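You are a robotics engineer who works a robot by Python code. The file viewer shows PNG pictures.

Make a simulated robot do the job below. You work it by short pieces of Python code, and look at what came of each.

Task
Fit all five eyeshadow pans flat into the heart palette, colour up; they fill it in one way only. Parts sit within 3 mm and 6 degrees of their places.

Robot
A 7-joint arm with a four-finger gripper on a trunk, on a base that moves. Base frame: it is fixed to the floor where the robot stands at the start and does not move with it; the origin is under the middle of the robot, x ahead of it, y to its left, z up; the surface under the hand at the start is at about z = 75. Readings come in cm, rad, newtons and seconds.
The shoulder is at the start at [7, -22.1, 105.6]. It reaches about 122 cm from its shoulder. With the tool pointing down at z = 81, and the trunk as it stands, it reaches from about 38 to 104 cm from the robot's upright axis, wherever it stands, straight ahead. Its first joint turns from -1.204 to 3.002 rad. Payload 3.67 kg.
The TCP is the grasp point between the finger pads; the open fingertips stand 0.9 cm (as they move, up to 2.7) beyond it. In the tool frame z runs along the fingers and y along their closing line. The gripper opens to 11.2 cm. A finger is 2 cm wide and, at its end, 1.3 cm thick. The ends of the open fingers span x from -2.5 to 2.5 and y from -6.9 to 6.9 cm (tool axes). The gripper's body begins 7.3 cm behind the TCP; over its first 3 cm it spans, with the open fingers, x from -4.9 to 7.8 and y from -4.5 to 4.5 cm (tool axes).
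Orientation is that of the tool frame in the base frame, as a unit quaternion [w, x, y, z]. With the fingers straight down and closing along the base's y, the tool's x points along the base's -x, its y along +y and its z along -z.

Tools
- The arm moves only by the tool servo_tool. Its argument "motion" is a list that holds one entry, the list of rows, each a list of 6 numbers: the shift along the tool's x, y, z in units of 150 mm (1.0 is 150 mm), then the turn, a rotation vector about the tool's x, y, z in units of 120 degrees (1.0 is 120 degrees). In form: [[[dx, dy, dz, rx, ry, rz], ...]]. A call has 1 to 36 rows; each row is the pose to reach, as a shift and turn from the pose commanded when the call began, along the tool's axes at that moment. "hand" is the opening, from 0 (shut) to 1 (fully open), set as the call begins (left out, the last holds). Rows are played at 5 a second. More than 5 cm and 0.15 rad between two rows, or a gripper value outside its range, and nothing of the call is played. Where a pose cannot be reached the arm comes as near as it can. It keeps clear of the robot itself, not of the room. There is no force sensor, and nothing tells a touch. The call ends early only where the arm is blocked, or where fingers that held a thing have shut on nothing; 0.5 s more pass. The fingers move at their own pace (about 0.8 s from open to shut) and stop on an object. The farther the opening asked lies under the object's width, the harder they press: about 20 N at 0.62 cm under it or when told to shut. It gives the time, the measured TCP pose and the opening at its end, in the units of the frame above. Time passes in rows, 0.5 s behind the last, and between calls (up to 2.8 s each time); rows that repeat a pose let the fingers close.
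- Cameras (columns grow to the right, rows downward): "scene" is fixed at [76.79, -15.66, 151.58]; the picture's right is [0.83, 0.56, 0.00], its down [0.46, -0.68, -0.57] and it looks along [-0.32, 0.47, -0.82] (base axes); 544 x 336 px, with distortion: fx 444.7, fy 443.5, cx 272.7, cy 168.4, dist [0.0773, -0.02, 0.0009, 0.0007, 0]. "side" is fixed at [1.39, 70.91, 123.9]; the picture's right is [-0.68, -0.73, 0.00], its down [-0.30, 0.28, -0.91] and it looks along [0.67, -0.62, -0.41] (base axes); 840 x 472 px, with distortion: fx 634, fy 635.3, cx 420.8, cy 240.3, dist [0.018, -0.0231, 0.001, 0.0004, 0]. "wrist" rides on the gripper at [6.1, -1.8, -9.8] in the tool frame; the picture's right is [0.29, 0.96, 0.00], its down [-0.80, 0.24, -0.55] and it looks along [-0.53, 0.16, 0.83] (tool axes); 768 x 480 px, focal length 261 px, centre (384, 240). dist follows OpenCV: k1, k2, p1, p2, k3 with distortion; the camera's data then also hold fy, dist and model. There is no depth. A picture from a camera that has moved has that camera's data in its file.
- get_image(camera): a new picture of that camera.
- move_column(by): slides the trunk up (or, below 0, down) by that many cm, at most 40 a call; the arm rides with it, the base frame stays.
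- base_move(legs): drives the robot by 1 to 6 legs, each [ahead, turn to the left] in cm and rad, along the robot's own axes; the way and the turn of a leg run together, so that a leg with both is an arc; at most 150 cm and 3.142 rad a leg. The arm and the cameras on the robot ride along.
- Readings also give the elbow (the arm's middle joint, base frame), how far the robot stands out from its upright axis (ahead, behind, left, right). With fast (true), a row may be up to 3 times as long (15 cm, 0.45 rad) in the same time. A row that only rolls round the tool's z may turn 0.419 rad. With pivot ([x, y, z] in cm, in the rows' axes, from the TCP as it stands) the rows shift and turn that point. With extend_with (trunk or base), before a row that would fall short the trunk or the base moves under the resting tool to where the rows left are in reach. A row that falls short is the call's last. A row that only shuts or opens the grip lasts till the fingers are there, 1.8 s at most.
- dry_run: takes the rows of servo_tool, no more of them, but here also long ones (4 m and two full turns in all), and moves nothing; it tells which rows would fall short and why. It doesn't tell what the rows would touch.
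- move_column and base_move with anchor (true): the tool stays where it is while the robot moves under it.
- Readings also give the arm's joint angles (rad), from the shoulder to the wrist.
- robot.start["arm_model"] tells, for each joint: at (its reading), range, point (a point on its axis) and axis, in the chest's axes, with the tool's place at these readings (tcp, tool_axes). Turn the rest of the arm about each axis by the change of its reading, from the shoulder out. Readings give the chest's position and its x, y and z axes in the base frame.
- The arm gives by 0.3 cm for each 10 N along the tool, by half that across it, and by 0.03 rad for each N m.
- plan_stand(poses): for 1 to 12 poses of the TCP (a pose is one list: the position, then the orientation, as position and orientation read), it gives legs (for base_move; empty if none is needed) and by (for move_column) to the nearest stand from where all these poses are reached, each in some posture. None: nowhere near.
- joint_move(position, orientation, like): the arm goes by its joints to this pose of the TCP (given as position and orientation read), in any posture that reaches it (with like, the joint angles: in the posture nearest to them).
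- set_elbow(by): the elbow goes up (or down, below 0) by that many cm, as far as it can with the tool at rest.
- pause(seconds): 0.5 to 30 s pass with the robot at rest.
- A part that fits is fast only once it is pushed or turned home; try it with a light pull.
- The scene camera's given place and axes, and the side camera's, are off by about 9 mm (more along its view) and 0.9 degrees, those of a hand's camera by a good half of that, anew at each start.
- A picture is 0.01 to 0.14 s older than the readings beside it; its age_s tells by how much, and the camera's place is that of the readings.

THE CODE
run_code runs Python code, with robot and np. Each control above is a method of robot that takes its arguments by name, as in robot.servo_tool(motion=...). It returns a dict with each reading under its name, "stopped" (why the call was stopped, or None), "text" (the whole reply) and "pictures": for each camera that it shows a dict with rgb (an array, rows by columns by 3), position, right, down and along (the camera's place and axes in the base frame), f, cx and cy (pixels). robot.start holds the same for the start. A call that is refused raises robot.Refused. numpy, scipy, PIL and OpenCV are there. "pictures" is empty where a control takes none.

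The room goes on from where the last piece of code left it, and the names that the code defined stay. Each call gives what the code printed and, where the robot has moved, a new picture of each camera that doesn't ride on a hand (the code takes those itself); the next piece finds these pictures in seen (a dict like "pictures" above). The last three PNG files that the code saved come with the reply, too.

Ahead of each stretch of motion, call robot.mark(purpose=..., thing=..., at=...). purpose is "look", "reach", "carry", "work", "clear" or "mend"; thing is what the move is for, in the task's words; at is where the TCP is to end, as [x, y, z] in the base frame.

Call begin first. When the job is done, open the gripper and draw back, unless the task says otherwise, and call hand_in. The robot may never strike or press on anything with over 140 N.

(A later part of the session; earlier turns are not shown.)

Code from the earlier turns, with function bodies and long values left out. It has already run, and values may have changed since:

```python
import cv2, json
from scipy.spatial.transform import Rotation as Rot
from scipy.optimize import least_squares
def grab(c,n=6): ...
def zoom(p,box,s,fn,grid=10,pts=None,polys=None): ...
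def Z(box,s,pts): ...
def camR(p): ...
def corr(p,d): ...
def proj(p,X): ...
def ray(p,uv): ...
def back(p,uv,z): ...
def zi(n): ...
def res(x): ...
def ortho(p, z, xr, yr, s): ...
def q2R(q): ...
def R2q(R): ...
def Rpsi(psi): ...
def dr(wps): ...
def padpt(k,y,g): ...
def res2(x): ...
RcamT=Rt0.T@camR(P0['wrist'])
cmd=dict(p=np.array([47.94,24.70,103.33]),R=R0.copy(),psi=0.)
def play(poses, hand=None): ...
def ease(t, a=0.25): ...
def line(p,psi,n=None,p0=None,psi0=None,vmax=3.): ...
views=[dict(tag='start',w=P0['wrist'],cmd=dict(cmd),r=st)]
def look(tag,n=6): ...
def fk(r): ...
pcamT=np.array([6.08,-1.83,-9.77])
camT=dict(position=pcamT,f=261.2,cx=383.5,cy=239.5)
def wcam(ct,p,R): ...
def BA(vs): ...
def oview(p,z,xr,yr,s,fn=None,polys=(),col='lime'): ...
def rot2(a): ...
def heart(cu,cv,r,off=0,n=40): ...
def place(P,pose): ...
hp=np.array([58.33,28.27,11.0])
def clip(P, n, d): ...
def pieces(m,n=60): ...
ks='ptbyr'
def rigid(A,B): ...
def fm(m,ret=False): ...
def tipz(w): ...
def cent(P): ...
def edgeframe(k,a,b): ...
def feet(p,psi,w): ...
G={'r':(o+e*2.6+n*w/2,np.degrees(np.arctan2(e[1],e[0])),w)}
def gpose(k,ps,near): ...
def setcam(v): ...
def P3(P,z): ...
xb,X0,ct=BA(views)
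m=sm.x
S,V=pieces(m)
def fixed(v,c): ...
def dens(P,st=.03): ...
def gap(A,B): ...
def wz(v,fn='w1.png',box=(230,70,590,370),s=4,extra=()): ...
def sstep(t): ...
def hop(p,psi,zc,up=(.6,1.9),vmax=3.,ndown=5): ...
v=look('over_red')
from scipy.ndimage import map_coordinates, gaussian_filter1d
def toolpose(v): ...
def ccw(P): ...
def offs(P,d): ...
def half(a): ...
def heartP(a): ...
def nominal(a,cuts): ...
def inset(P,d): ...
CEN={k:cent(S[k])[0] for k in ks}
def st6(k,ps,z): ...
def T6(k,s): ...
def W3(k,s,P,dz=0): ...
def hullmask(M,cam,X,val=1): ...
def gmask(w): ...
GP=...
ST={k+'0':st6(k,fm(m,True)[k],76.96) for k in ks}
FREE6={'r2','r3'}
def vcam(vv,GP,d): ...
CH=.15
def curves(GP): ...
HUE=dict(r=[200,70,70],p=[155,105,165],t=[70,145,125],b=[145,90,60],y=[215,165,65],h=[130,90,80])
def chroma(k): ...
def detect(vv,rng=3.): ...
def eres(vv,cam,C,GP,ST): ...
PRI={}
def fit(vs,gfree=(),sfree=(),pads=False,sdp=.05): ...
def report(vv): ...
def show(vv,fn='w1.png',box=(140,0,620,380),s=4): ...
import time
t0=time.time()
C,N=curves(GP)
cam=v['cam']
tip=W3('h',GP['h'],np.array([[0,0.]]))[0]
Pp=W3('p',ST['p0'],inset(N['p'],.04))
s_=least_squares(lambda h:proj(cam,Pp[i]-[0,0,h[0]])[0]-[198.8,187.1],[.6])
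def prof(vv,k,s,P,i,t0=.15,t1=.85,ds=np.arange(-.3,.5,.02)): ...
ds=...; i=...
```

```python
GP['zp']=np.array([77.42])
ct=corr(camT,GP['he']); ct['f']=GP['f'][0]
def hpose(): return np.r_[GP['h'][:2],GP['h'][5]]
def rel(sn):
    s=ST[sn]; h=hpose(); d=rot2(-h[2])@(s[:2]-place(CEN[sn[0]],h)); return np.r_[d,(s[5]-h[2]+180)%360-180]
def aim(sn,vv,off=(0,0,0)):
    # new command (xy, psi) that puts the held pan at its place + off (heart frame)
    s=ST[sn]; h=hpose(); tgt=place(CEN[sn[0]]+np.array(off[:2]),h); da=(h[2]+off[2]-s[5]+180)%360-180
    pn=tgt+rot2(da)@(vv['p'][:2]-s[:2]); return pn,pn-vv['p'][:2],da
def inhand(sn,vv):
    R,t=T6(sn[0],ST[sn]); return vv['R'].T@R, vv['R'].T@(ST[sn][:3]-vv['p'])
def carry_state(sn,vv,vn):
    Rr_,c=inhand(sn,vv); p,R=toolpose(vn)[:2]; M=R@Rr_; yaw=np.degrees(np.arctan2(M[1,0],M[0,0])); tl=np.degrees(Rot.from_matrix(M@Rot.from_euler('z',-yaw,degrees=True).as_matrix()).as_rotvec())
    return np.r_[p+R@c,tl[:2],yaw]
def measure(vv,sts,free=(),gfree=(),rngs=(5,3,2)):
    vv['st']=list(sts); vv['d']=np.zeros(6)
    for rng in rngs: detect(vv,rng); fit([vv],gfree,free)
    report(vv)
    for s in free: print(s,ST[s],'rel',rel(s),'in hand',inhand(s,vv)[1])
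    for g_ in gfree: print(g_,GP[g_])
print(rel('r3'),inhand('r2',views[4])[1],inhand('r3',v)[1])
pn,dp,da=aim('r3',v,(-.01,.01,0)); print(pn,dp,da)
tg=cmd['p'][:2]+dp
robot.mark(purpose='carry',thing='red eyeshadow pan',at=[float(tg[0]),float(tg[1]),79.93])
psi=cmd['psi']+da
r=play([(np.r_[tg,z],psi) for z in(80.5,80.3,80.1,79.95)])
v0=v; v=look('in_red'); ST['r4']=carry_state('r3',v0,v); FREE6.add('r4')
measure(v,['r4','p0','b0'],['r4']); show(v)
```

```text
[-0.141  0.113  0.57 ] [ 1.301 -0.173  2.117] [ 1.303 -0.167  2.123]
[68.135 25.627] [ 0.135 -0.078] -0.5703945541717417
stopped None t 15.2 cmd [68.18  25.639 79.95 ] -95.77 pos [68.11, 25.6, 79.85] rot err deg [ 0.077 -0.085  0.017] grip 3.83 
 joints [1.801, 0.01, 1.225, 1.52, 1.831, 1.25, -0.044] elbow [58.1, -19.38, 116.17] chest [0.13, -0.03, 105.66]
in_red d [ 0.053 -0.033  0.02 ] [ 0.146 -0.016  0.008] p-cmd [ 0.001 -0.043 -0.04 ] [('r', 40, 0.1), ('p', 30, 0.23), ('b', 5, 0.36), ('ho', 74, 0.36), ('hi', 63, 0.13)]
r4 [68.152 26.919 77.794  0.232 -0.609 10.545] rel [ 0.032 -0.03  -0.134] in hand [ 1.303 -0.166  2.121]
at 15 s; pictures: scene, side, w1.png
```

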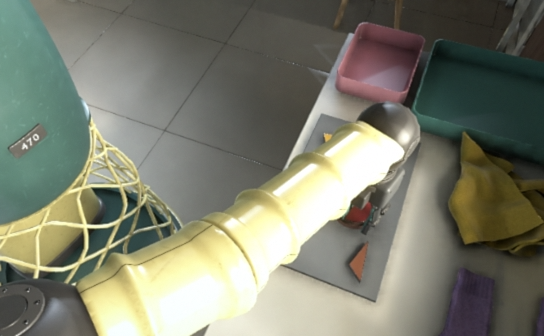

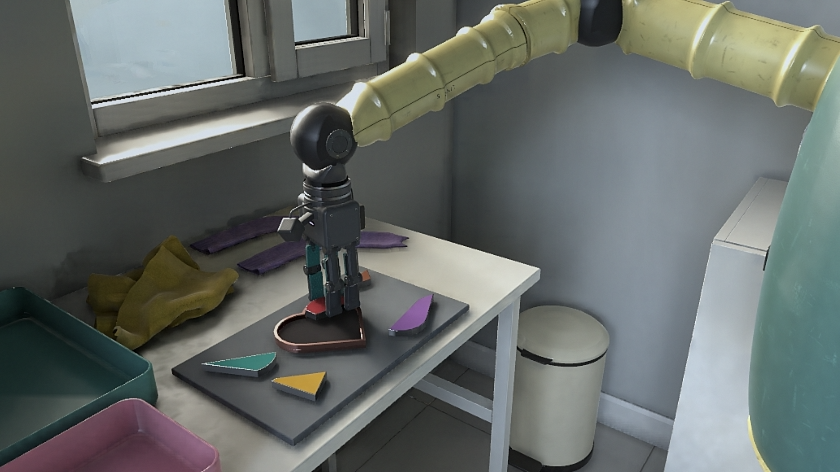

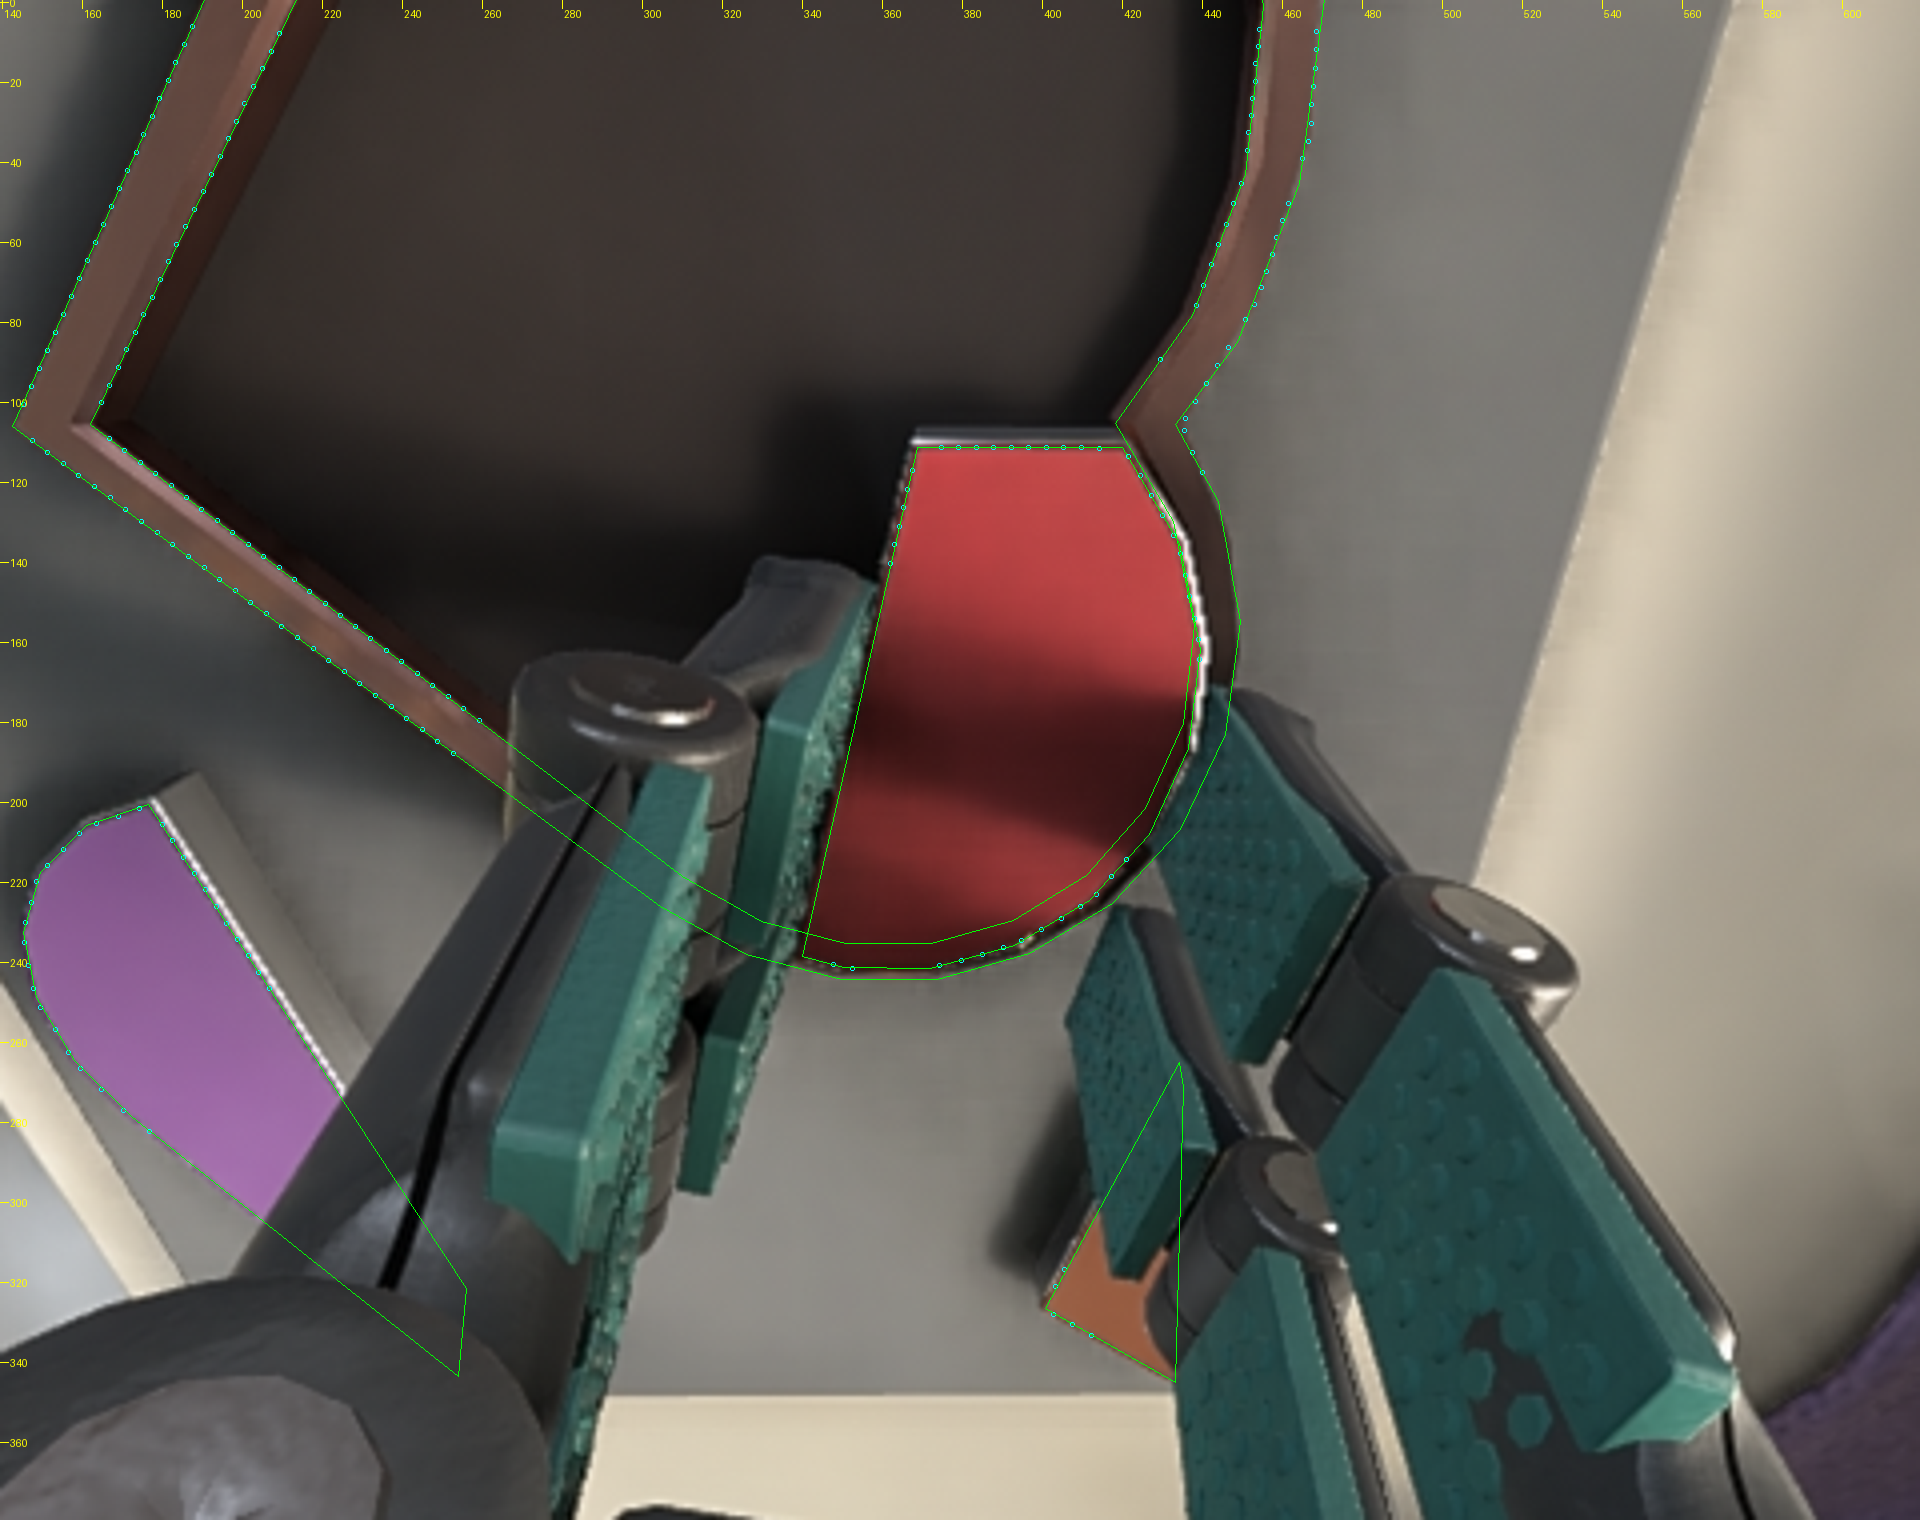

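```python
robot.mark(purpose='clear',thing='red eyeshadow pan',at=[float(c) for c in cmd['p']])
r=play([(cmd['p']-[0,0,.05],cmd['psi'])]*2,hand=4.7/11.2)
v0=v; v=look('rel_red'); ST['r5']=st6('r',hpose(),77.42); FREE6.add('r5')
measure(v,['r5','p0','b0'],['r5']); show(v)
zoom(v['side'],(265,260,405,360),9,'si.png')
```

```text
stopped None t 16.0 cmd [68.18  25.639 79.9  ] -95.77 pos [68.13, 25.59, 79.82] rot err deg [ 0.077 -0.085 -0.068] grip 4.7 
 joints [1.801, 0.01, 1.225, 1.518, 1.831, 1.25, -0.045] elbow [58.1, -19.38, 116.17] chest [0.14, -0.03, 105.66]
rel_red d [ 0.037 -0.031  0.014] [ 0.06  -0.037  0.017] p-cmd [ 0.028 -0.049 -0.017] [('r', 64, 0.18), ('p', 27, 0.27), ('b', 10, 0.32), ('ho', 83, 0.39), ('hi', 57, 0.1)]
r5 [68.128 26.942 77.429  0.361 -1.091 10.522] rel [ 0.013 -0.003 -0.157] in hand [ 1.33  -0.221  2.457]
at 16 s; pictures: scene, side, w1.png, si.png
```

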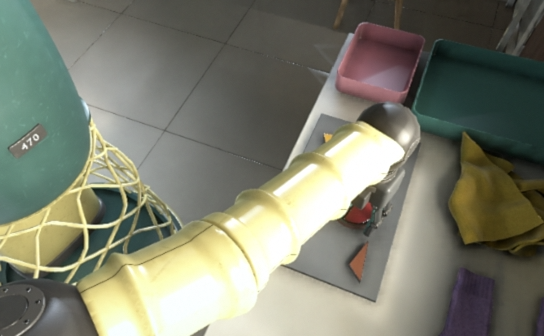

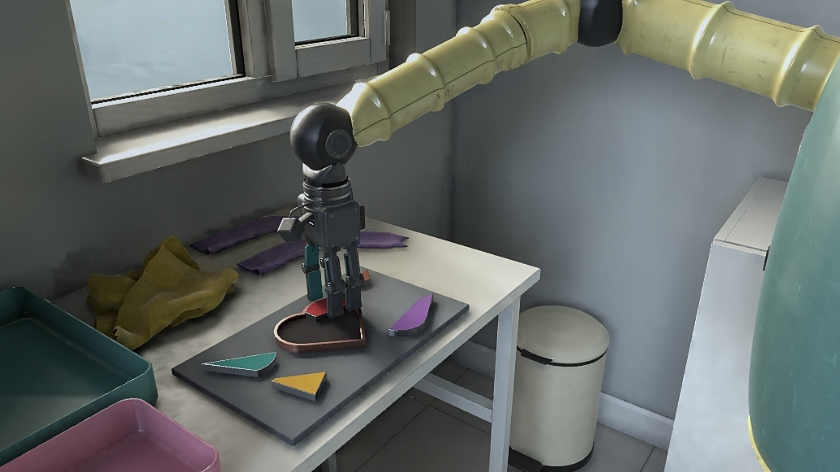

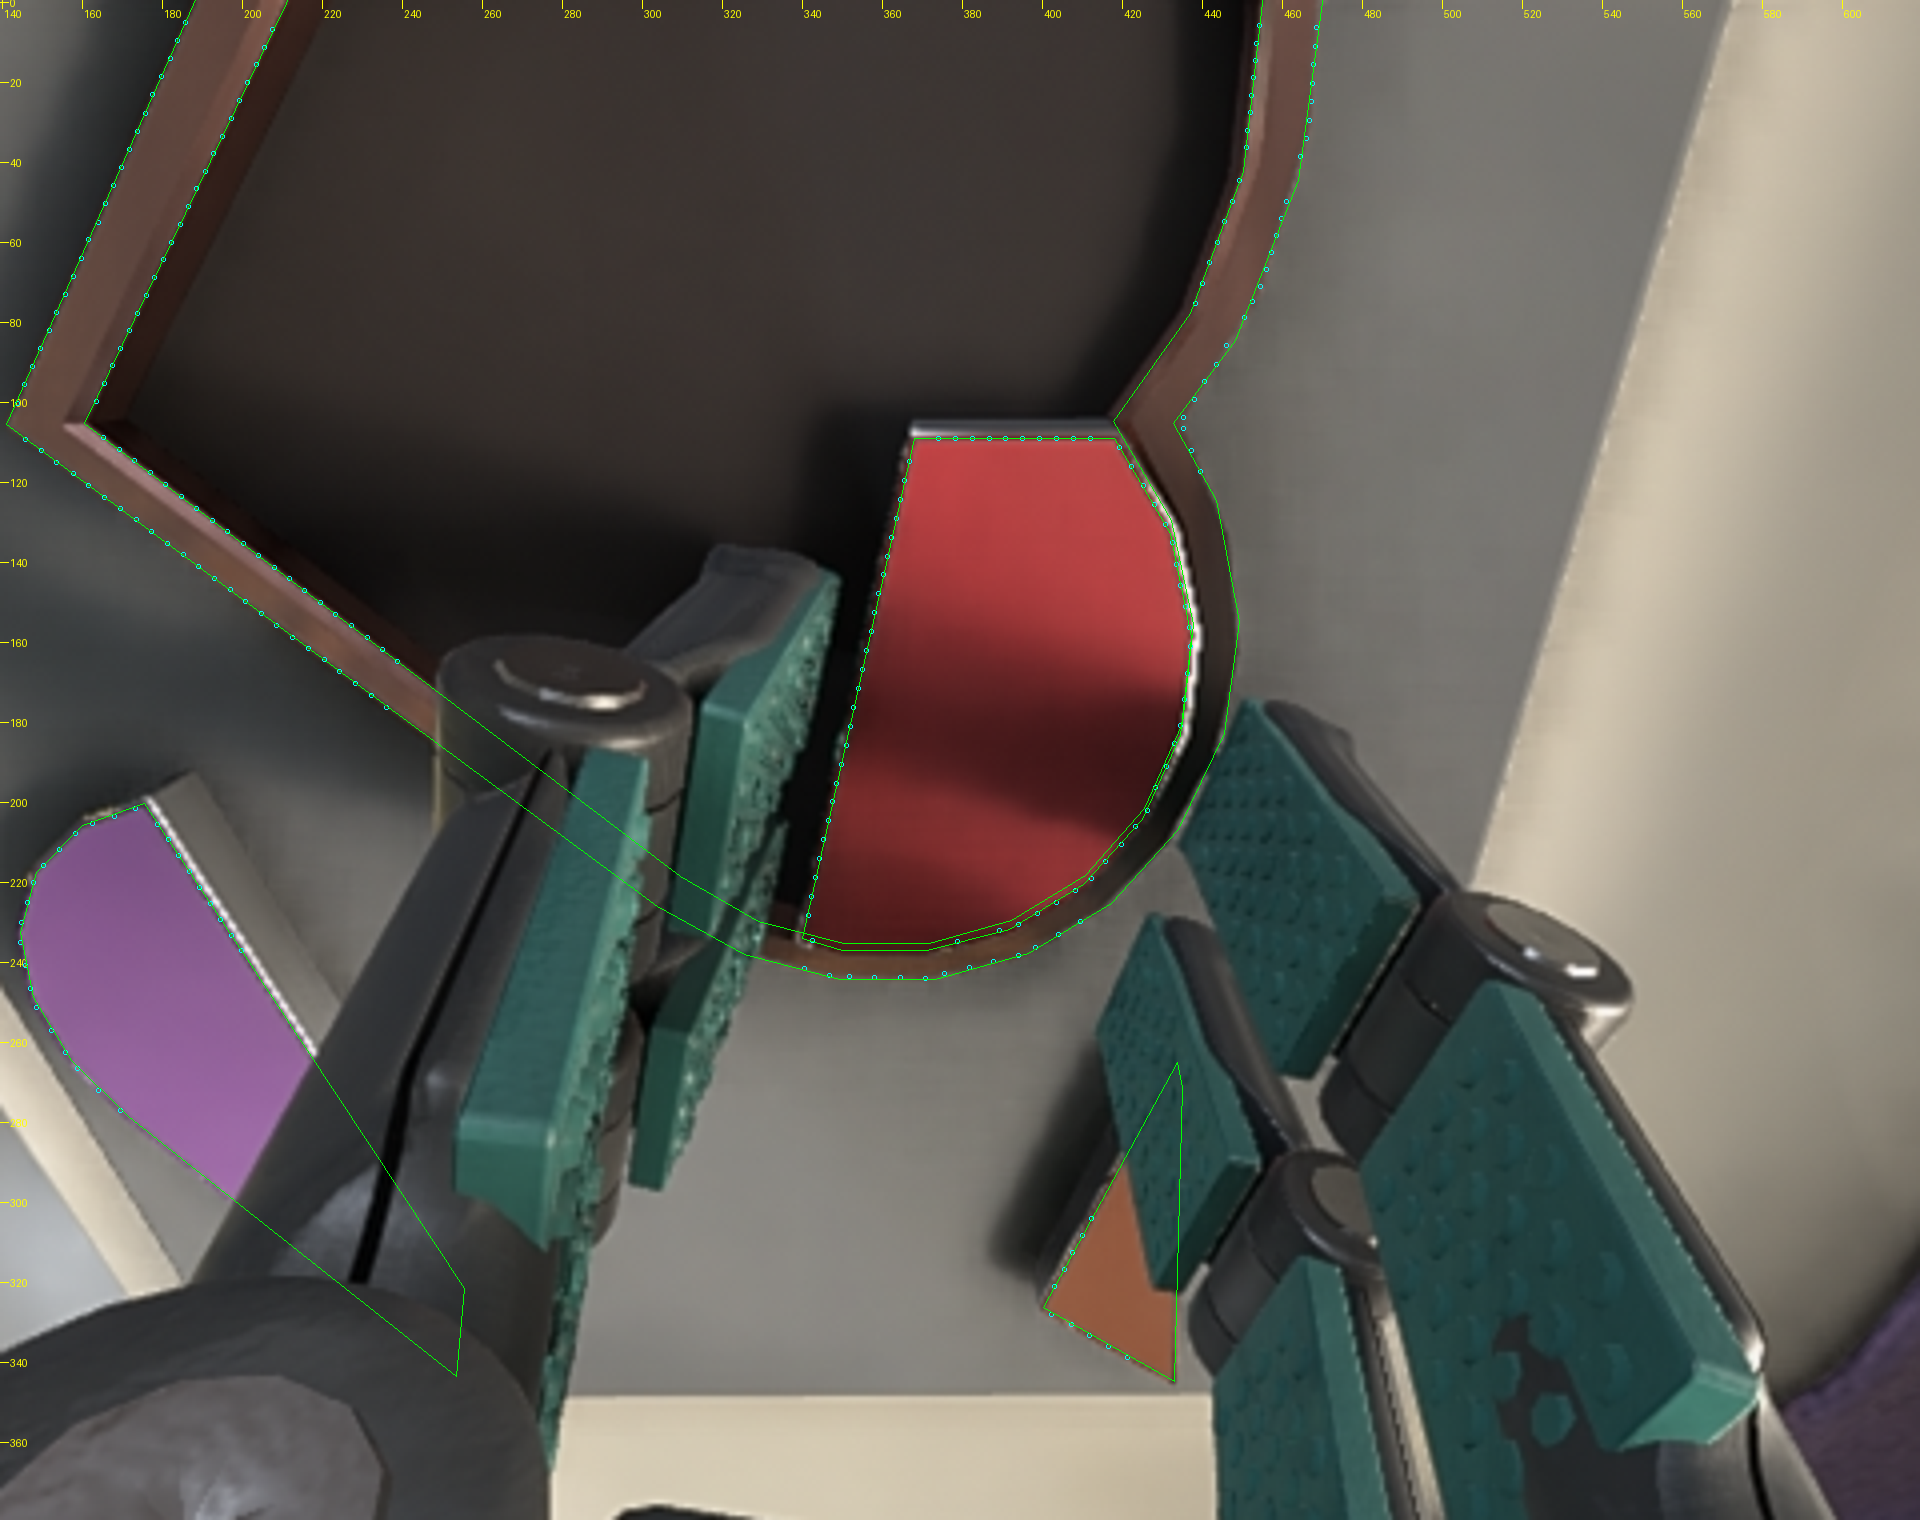

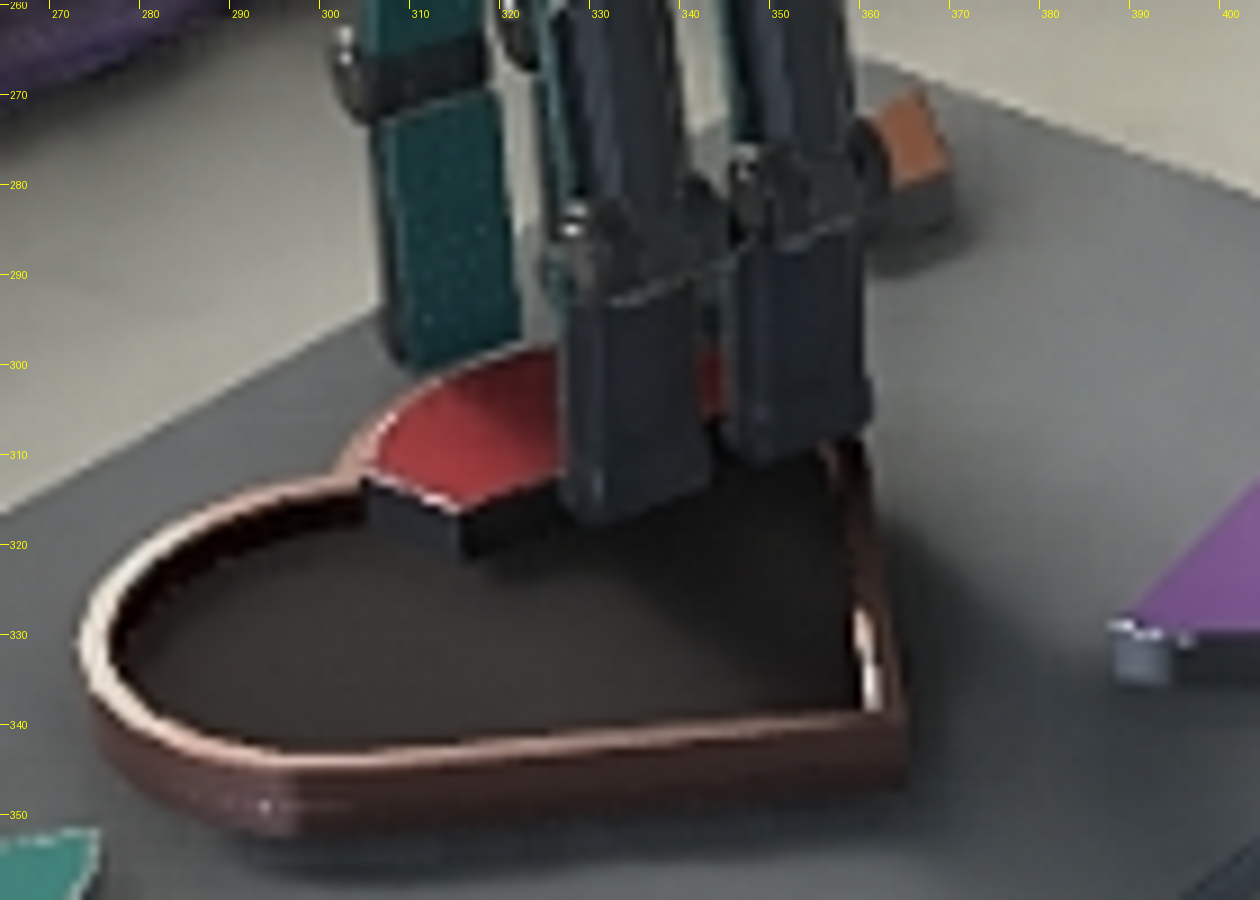

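```python
C,N=curves(GP); S={k:inset(N[k],.04) for k in ks}
FREE6.discard('r5'); ST['r5'][2:5]=[77.42,0,0]
def eframe(k,near_a,near_b):
    P=S[k]; i=np.linalg.norm(P-V[near_a],axis=1).argmin()
    cand=[(i+1)%len(P),(i-1)%len(P)]; d=V[near_b]-V[near_a]; j=max(cand,key=lambda j:(P[j]-P[i])@d/np.linalg.norm(P[j]-P[i]))
    e=P[j]-P[i]; Ln=np.linalg.norm(e); e=e/Ln; n=np.array([-e[1],e[0]]); c,A=cent(P); n=n*np.sign(n@(c-P[i])); h=(P-P[i])@n; od=np.argsort(-h)[:3]
    print(k,'edge',Ln,'tops (along,h)',[(round((P[q]-P[i])@e,2),round(h[q],2)) for q in od],'com',(c-P[i])@e)
    return P[i],e,n,h.max()
def setG(k,a,b,t):
    o,e,n,w=eframe(k,a,b); G[k]=(o+e*t+n*w/2,np.degrees(np.arctan2(e[1],e[0])),w)
def pose2(sn): s=ST[sn]; return np.r_[s[:2]-rot2(s[5])@CEN[sn[0]],s[5]]
setG('b','b2','b0',3.85)
gp,gpsi=gpose('b',pose2('b0'),-73); pp,ppsi=gpose('b',hpose(),gpsi-140); print(gp,gpsi,pp,ppsi)
print('gap to red at place',min(gap(f,place(S['r'],pose2('r5'))) for f in feet(pp,ppsi,3.3)))
robot.mark(purpose='reach',thing='brown eyeshadow pan',at=[float(gp[0]),float(gp[1]),79.1])
r=play(hop([gp[0],gp[1],80.2],gpsi,82.0,up=(.8,)),hand=None)
v=look('low_brown'); measure(v,['r5','p0','b0'],['b0']); show(v)
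```

```text
b edge 7.324404777557769 tops (along,h) [(np.float64(2.48), np.float64(2.48)), (np.float64(8.05), np.float64(0.11)), (np.float64(0.0), np.float64(0.0))] com 3.57465302243106
[71.791 18.177] -74.35689989636356 [62.344 27.186] -214.3215577094657
gap to red at place 0.3953849252144665
stopped None t 18.3 cmd [71.791 18.177 80.2  ] -74.36 pos [71.83, 18.24, 80.16] rot err deg [ 0.091 -0.069  0.044] grip 4.7 
 joints [1.787, 0.141, 1.234, 1.559, 1.798, 1.272, -0.496] elbow [57.81, -26.13, 115.62] chest [0.15, -0.05, 105.66]
low_brown d [ 0.073 -0.051 -0.048] [ 0.018 -0.035  0.041] p-cmd [ 0.107 -0.065 -0.067] [('r', 23, 0.26), ('p', 77, 0.18), ('b', 44, 0.29), ('ho', 17, 0.46)]
b0 [ 72.176  17.966  76.922   0.      0.    150.661] rel [  8.426 -10.853 139.983] in hand [-0.218  0.23   3.211]
at 18 s; pictures: scene, side, w1.png
```

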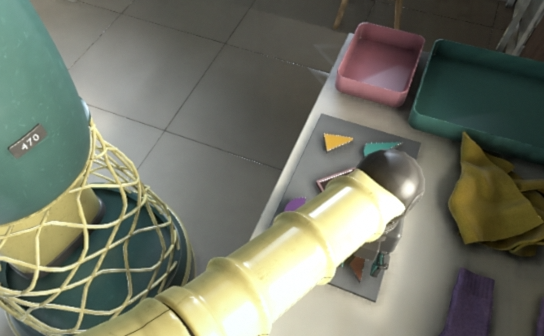

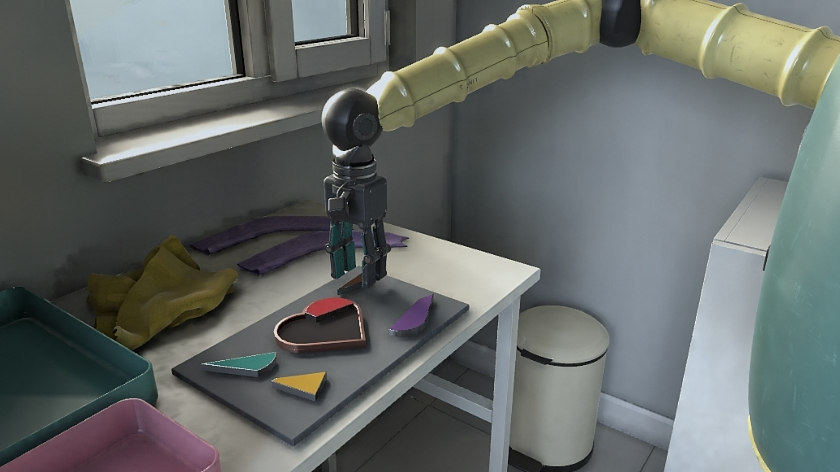

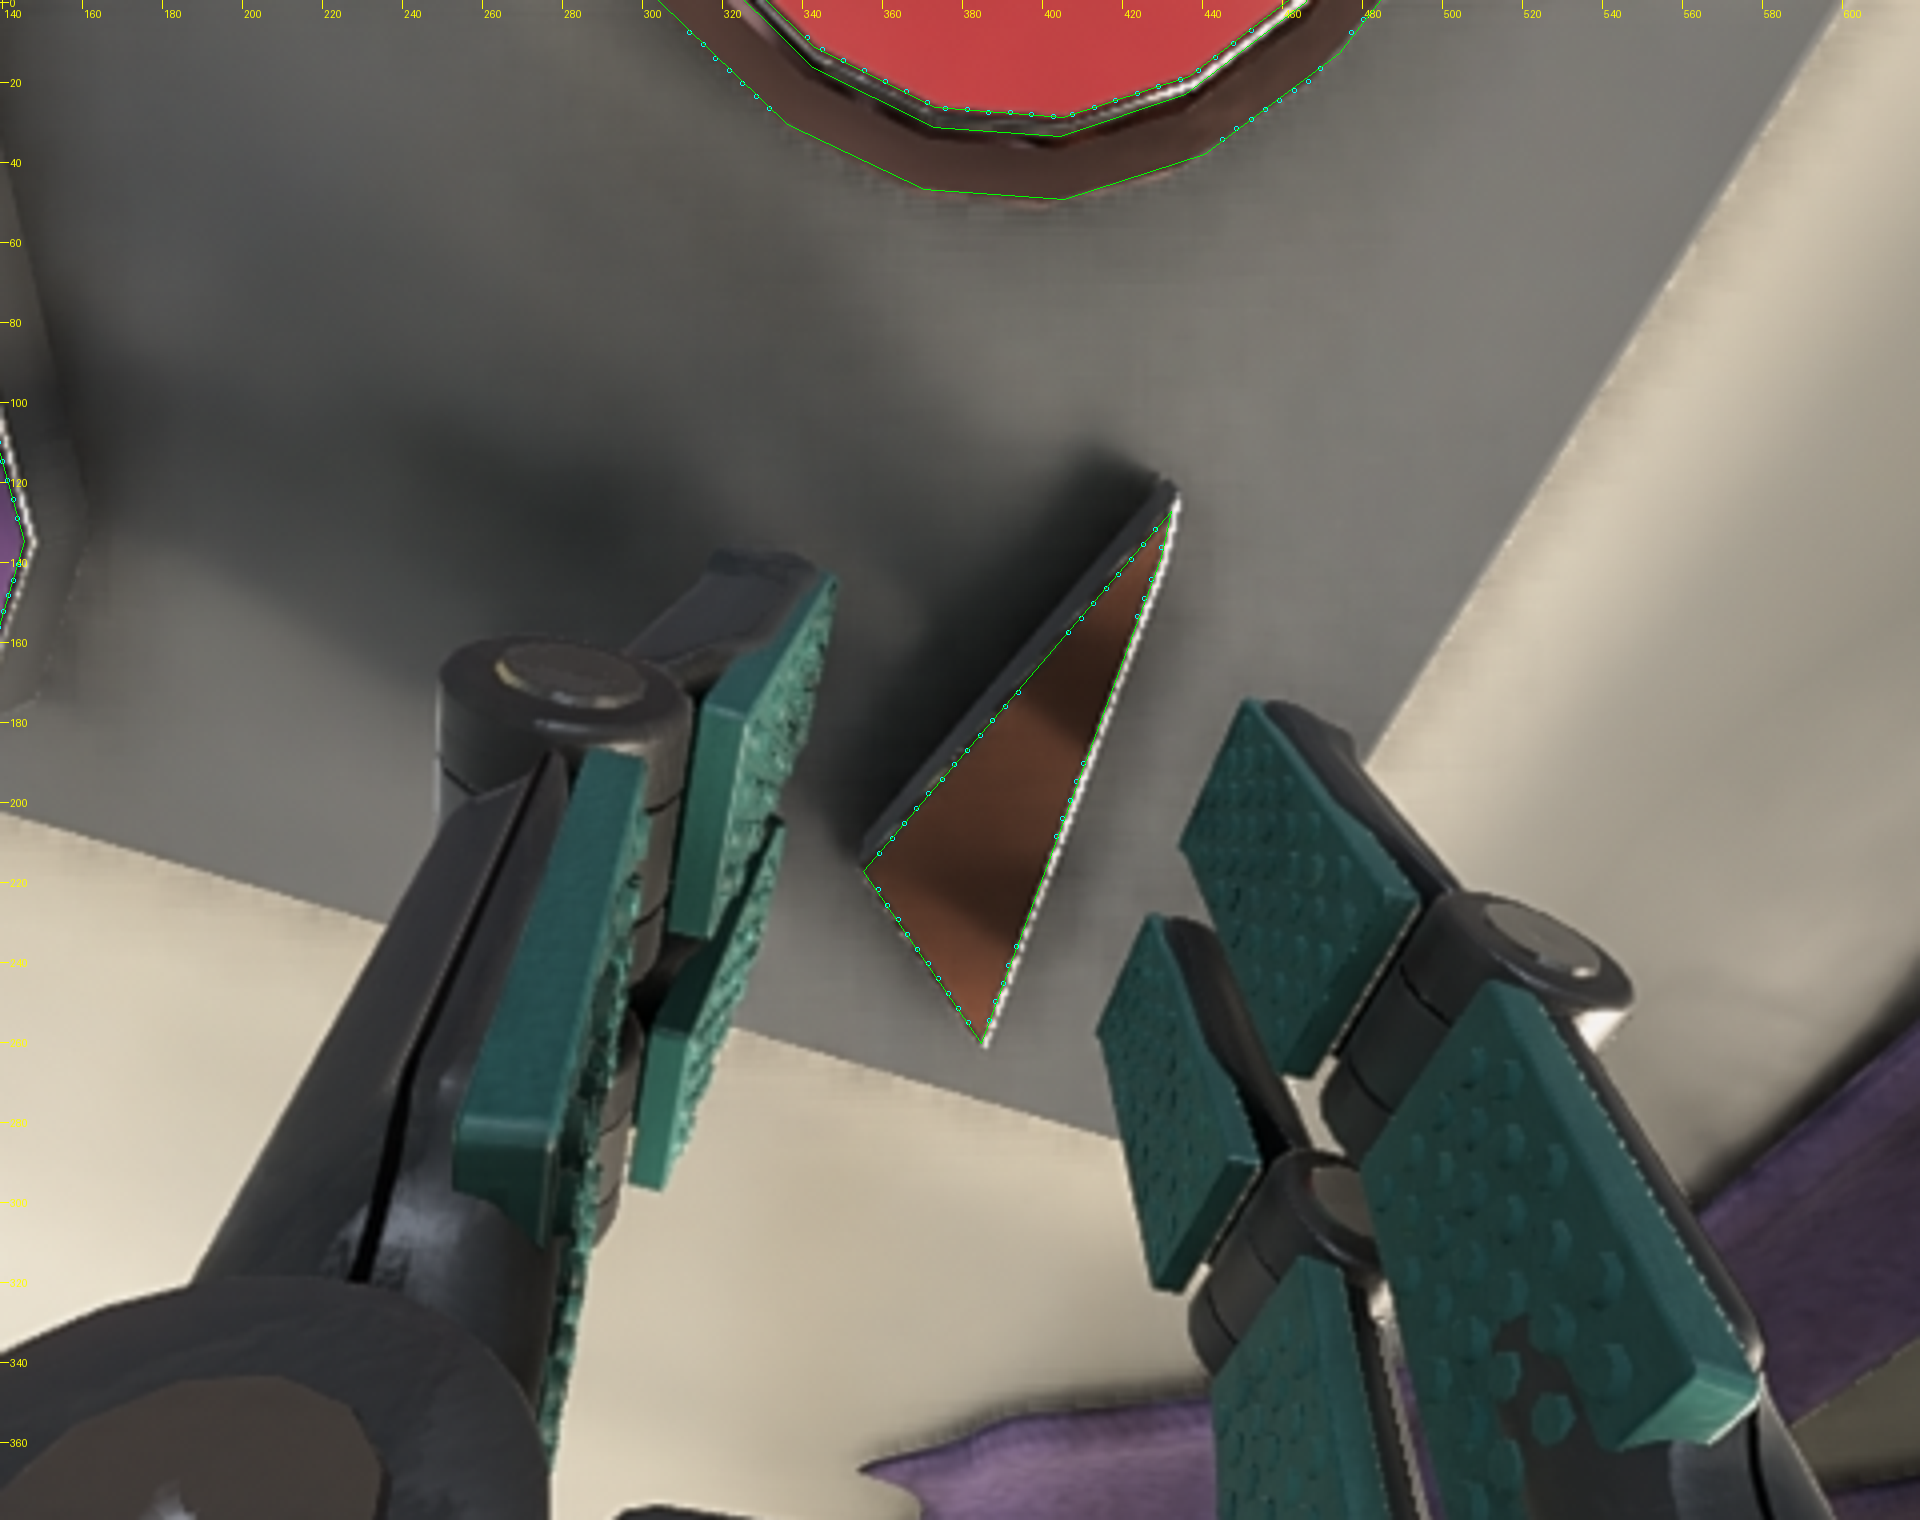

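```python
def grip(k,sn,vv,z,under=.58):
    gp,gpsi=gpose(k,pose2(sn),cmd['psi']); err=vv['p']-vv['cmd']['p']; ye=np.degrees(Rot.from_matrix(vv['R']@Rpsi(cmd['psi']).T).as_rotvec()[2])
    tgt=np.r_[gp,z]-.7*err
    play(line(tgt,gpsi-ye,n=3),hand=(G[k][2]+.8)/11.2)
    return play([(cmd['p'],cmd['psi'])],hand=(G[k][2]-under)/11.2)
r=grip('b','b0',v,79.1)
v=look('grip_brown'); ST['b1']=ST['b0'].copy(); FREE6.add('b1'); PRI['b1']=(76.92,.03)
measure(v,['r5','p0','b1'],['b1']); show(v)
```

```text
stopped None t 19.2 cmd [71.675 18.217 79.147] -74.18 pos [71.79, 18.27, 79.03] rot err deg [ 0.069  0.091 -0.135] grip 3.27 
 joints [1.777, 0.138, 1.225, 1.559, 1.789, 1.262, -0.492] elbow [58.15, -25.81, 114.86] chest [0.14, -0.03, 105.66]
stopped None t 20.1 cmd [71.675 18.217 79.147] -74.18 pos [71.72, 18.27, 79.11] rot err deg [ 0.069  0.091 -0.135] grip 2.52 
 joints [1.777, 0.138, 1.225, 1.557, 1.789, 1.262, -0.492] elbow [58.16, -26.21, 115.21] chest [0.13, -0.04, 105.66]
grip_brown d [ 0.028 -0.007 -0.035] [0.003 0.004 0.037] p-cmd [ 0.124 -0.015 -0.043] [('r', 26, 0.26), ('p', 77, 0.15), ('b', 29, 0.2), ('ho', 18, 0.6)]
b1 [ 72.227  17.917  76.918   0.167   0.053 150.828] rel [  8.467 -10.91  140.15 ] in hand [-0.394  0.336  2.185]
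at 20 s; pictures: scene, side, w1.png
```

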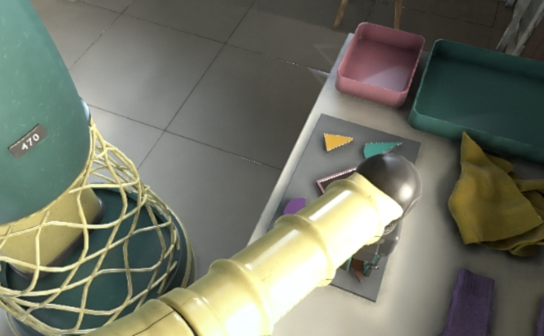

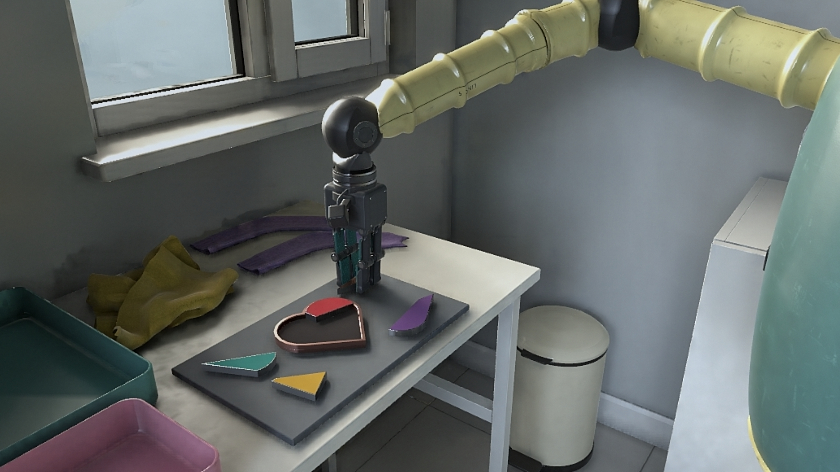

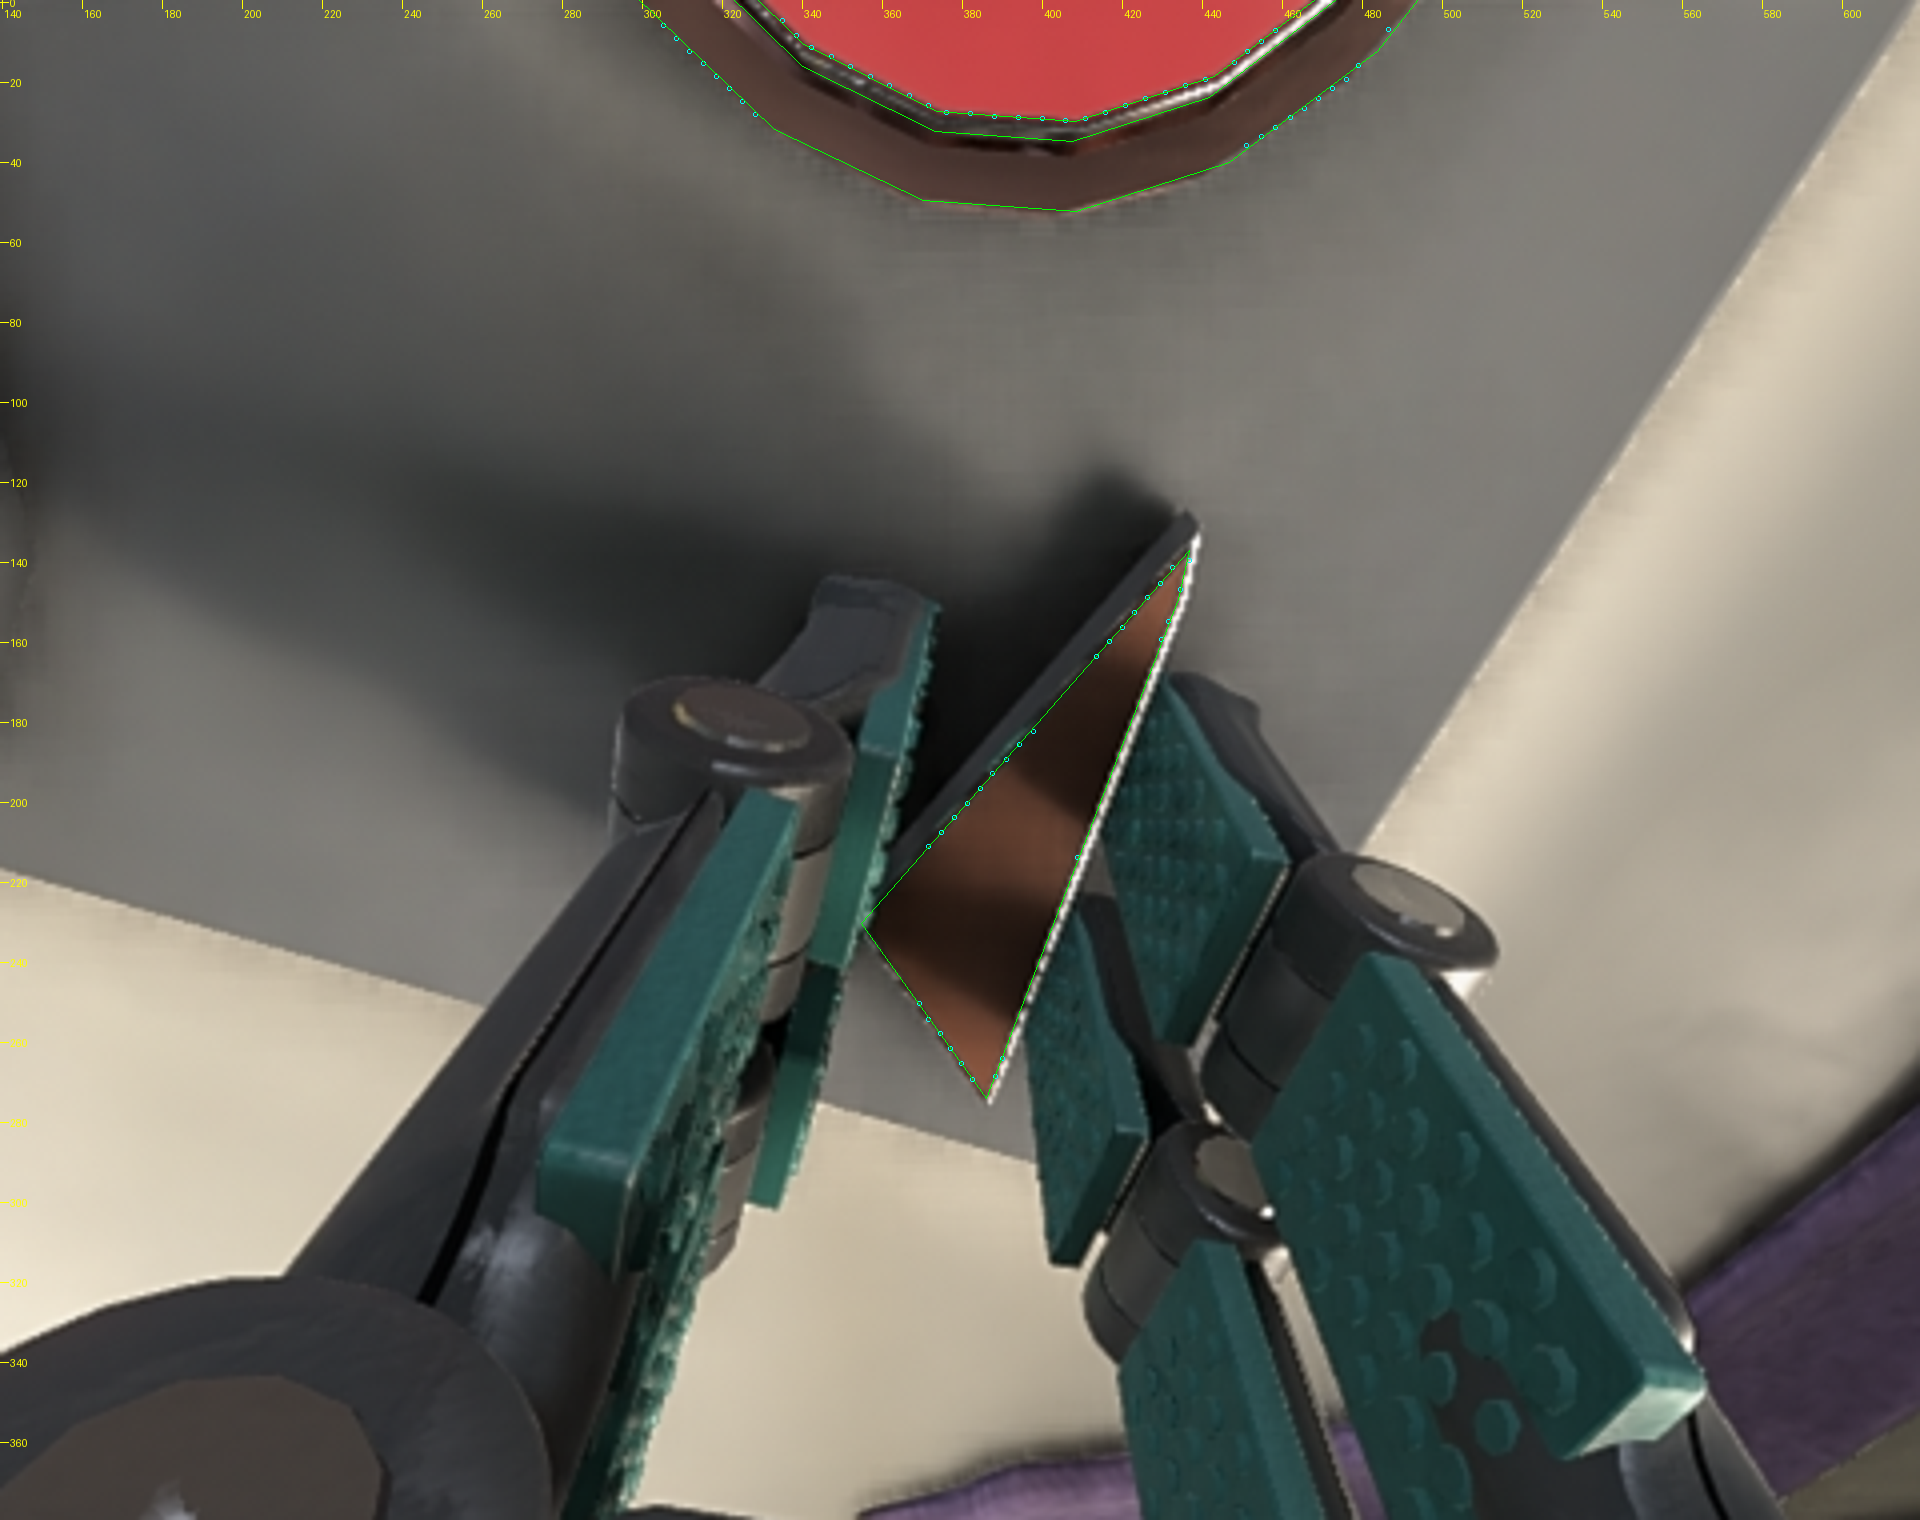

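```python
pn,dp,da=aim('b1',v); print(pn,da)
robot.mark(purpose='carry',thing='brown eyeshadow pan',at=[float(pn[0]),float(pn[1]),79.92])
r=play(hop([pn[0],pn[1],80.7],cmd['psi']+da,82.5))
vg=v; v=look('over_brown')
def held(new,old,vo,vn,others,sd=.03):
    ST[new]=carry_state(old,vo,vn); FREE6.add(new); PRI[new]=(ST[new][2],.08)
    vn['st']=[new]+others; vn['d']=np.zeros(6)
    for rng in (5,3,2):
        detect(vn,rng); fit([vn],(),[new]); PRI[new]=((vn['p']+vn['R']@inhand(old,vo)[1])[2],sd)
    report(vn); print(new,ST[new],'rel',rel(new),'in hand',inhand(new,vn)[1],'was',inhand(old,vo)[1])
held('b2','b1',vg,v,['r5','p0','y0','t0']); show(v)
```

```text
[62.397 27.125] -140.1499350814496
stopped None t 25.6 cmd [62.397 27.125 80.7  ] -214.33 pos [62.34, 27.01, 80.71] rot err deg [-0.219  0.068 -0.004] grip 2.52 
 joints [2.005, -0.086, 1.049, 1.625, 2.044, 1.045, 2.061] elbow [54.51, -14.57, 125.63] chest [0.13, -0.02, 105.69]
over_brown d [ 0.011 -0.008 -0.002] [ 0.136 -0.011 -0.049] p-cmd [-0.005 -0.066  0.011] [('b', 26, 0.14), ('r', 87, 0.29), ('p', 72, 0.13), ('t', 72, 0.26), ('ho', 90, 0.52), ('hi', 29, 0.39)]
b2 [61.881 26.984 78.526  0.165  0.371 10.863] rel [-0.021 -0.083  0.184] in hand [-0.381  0.345  2.185] was [-0.394  0.336  2.185]
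at 26 s; pictures: scene, side, w1.png
```

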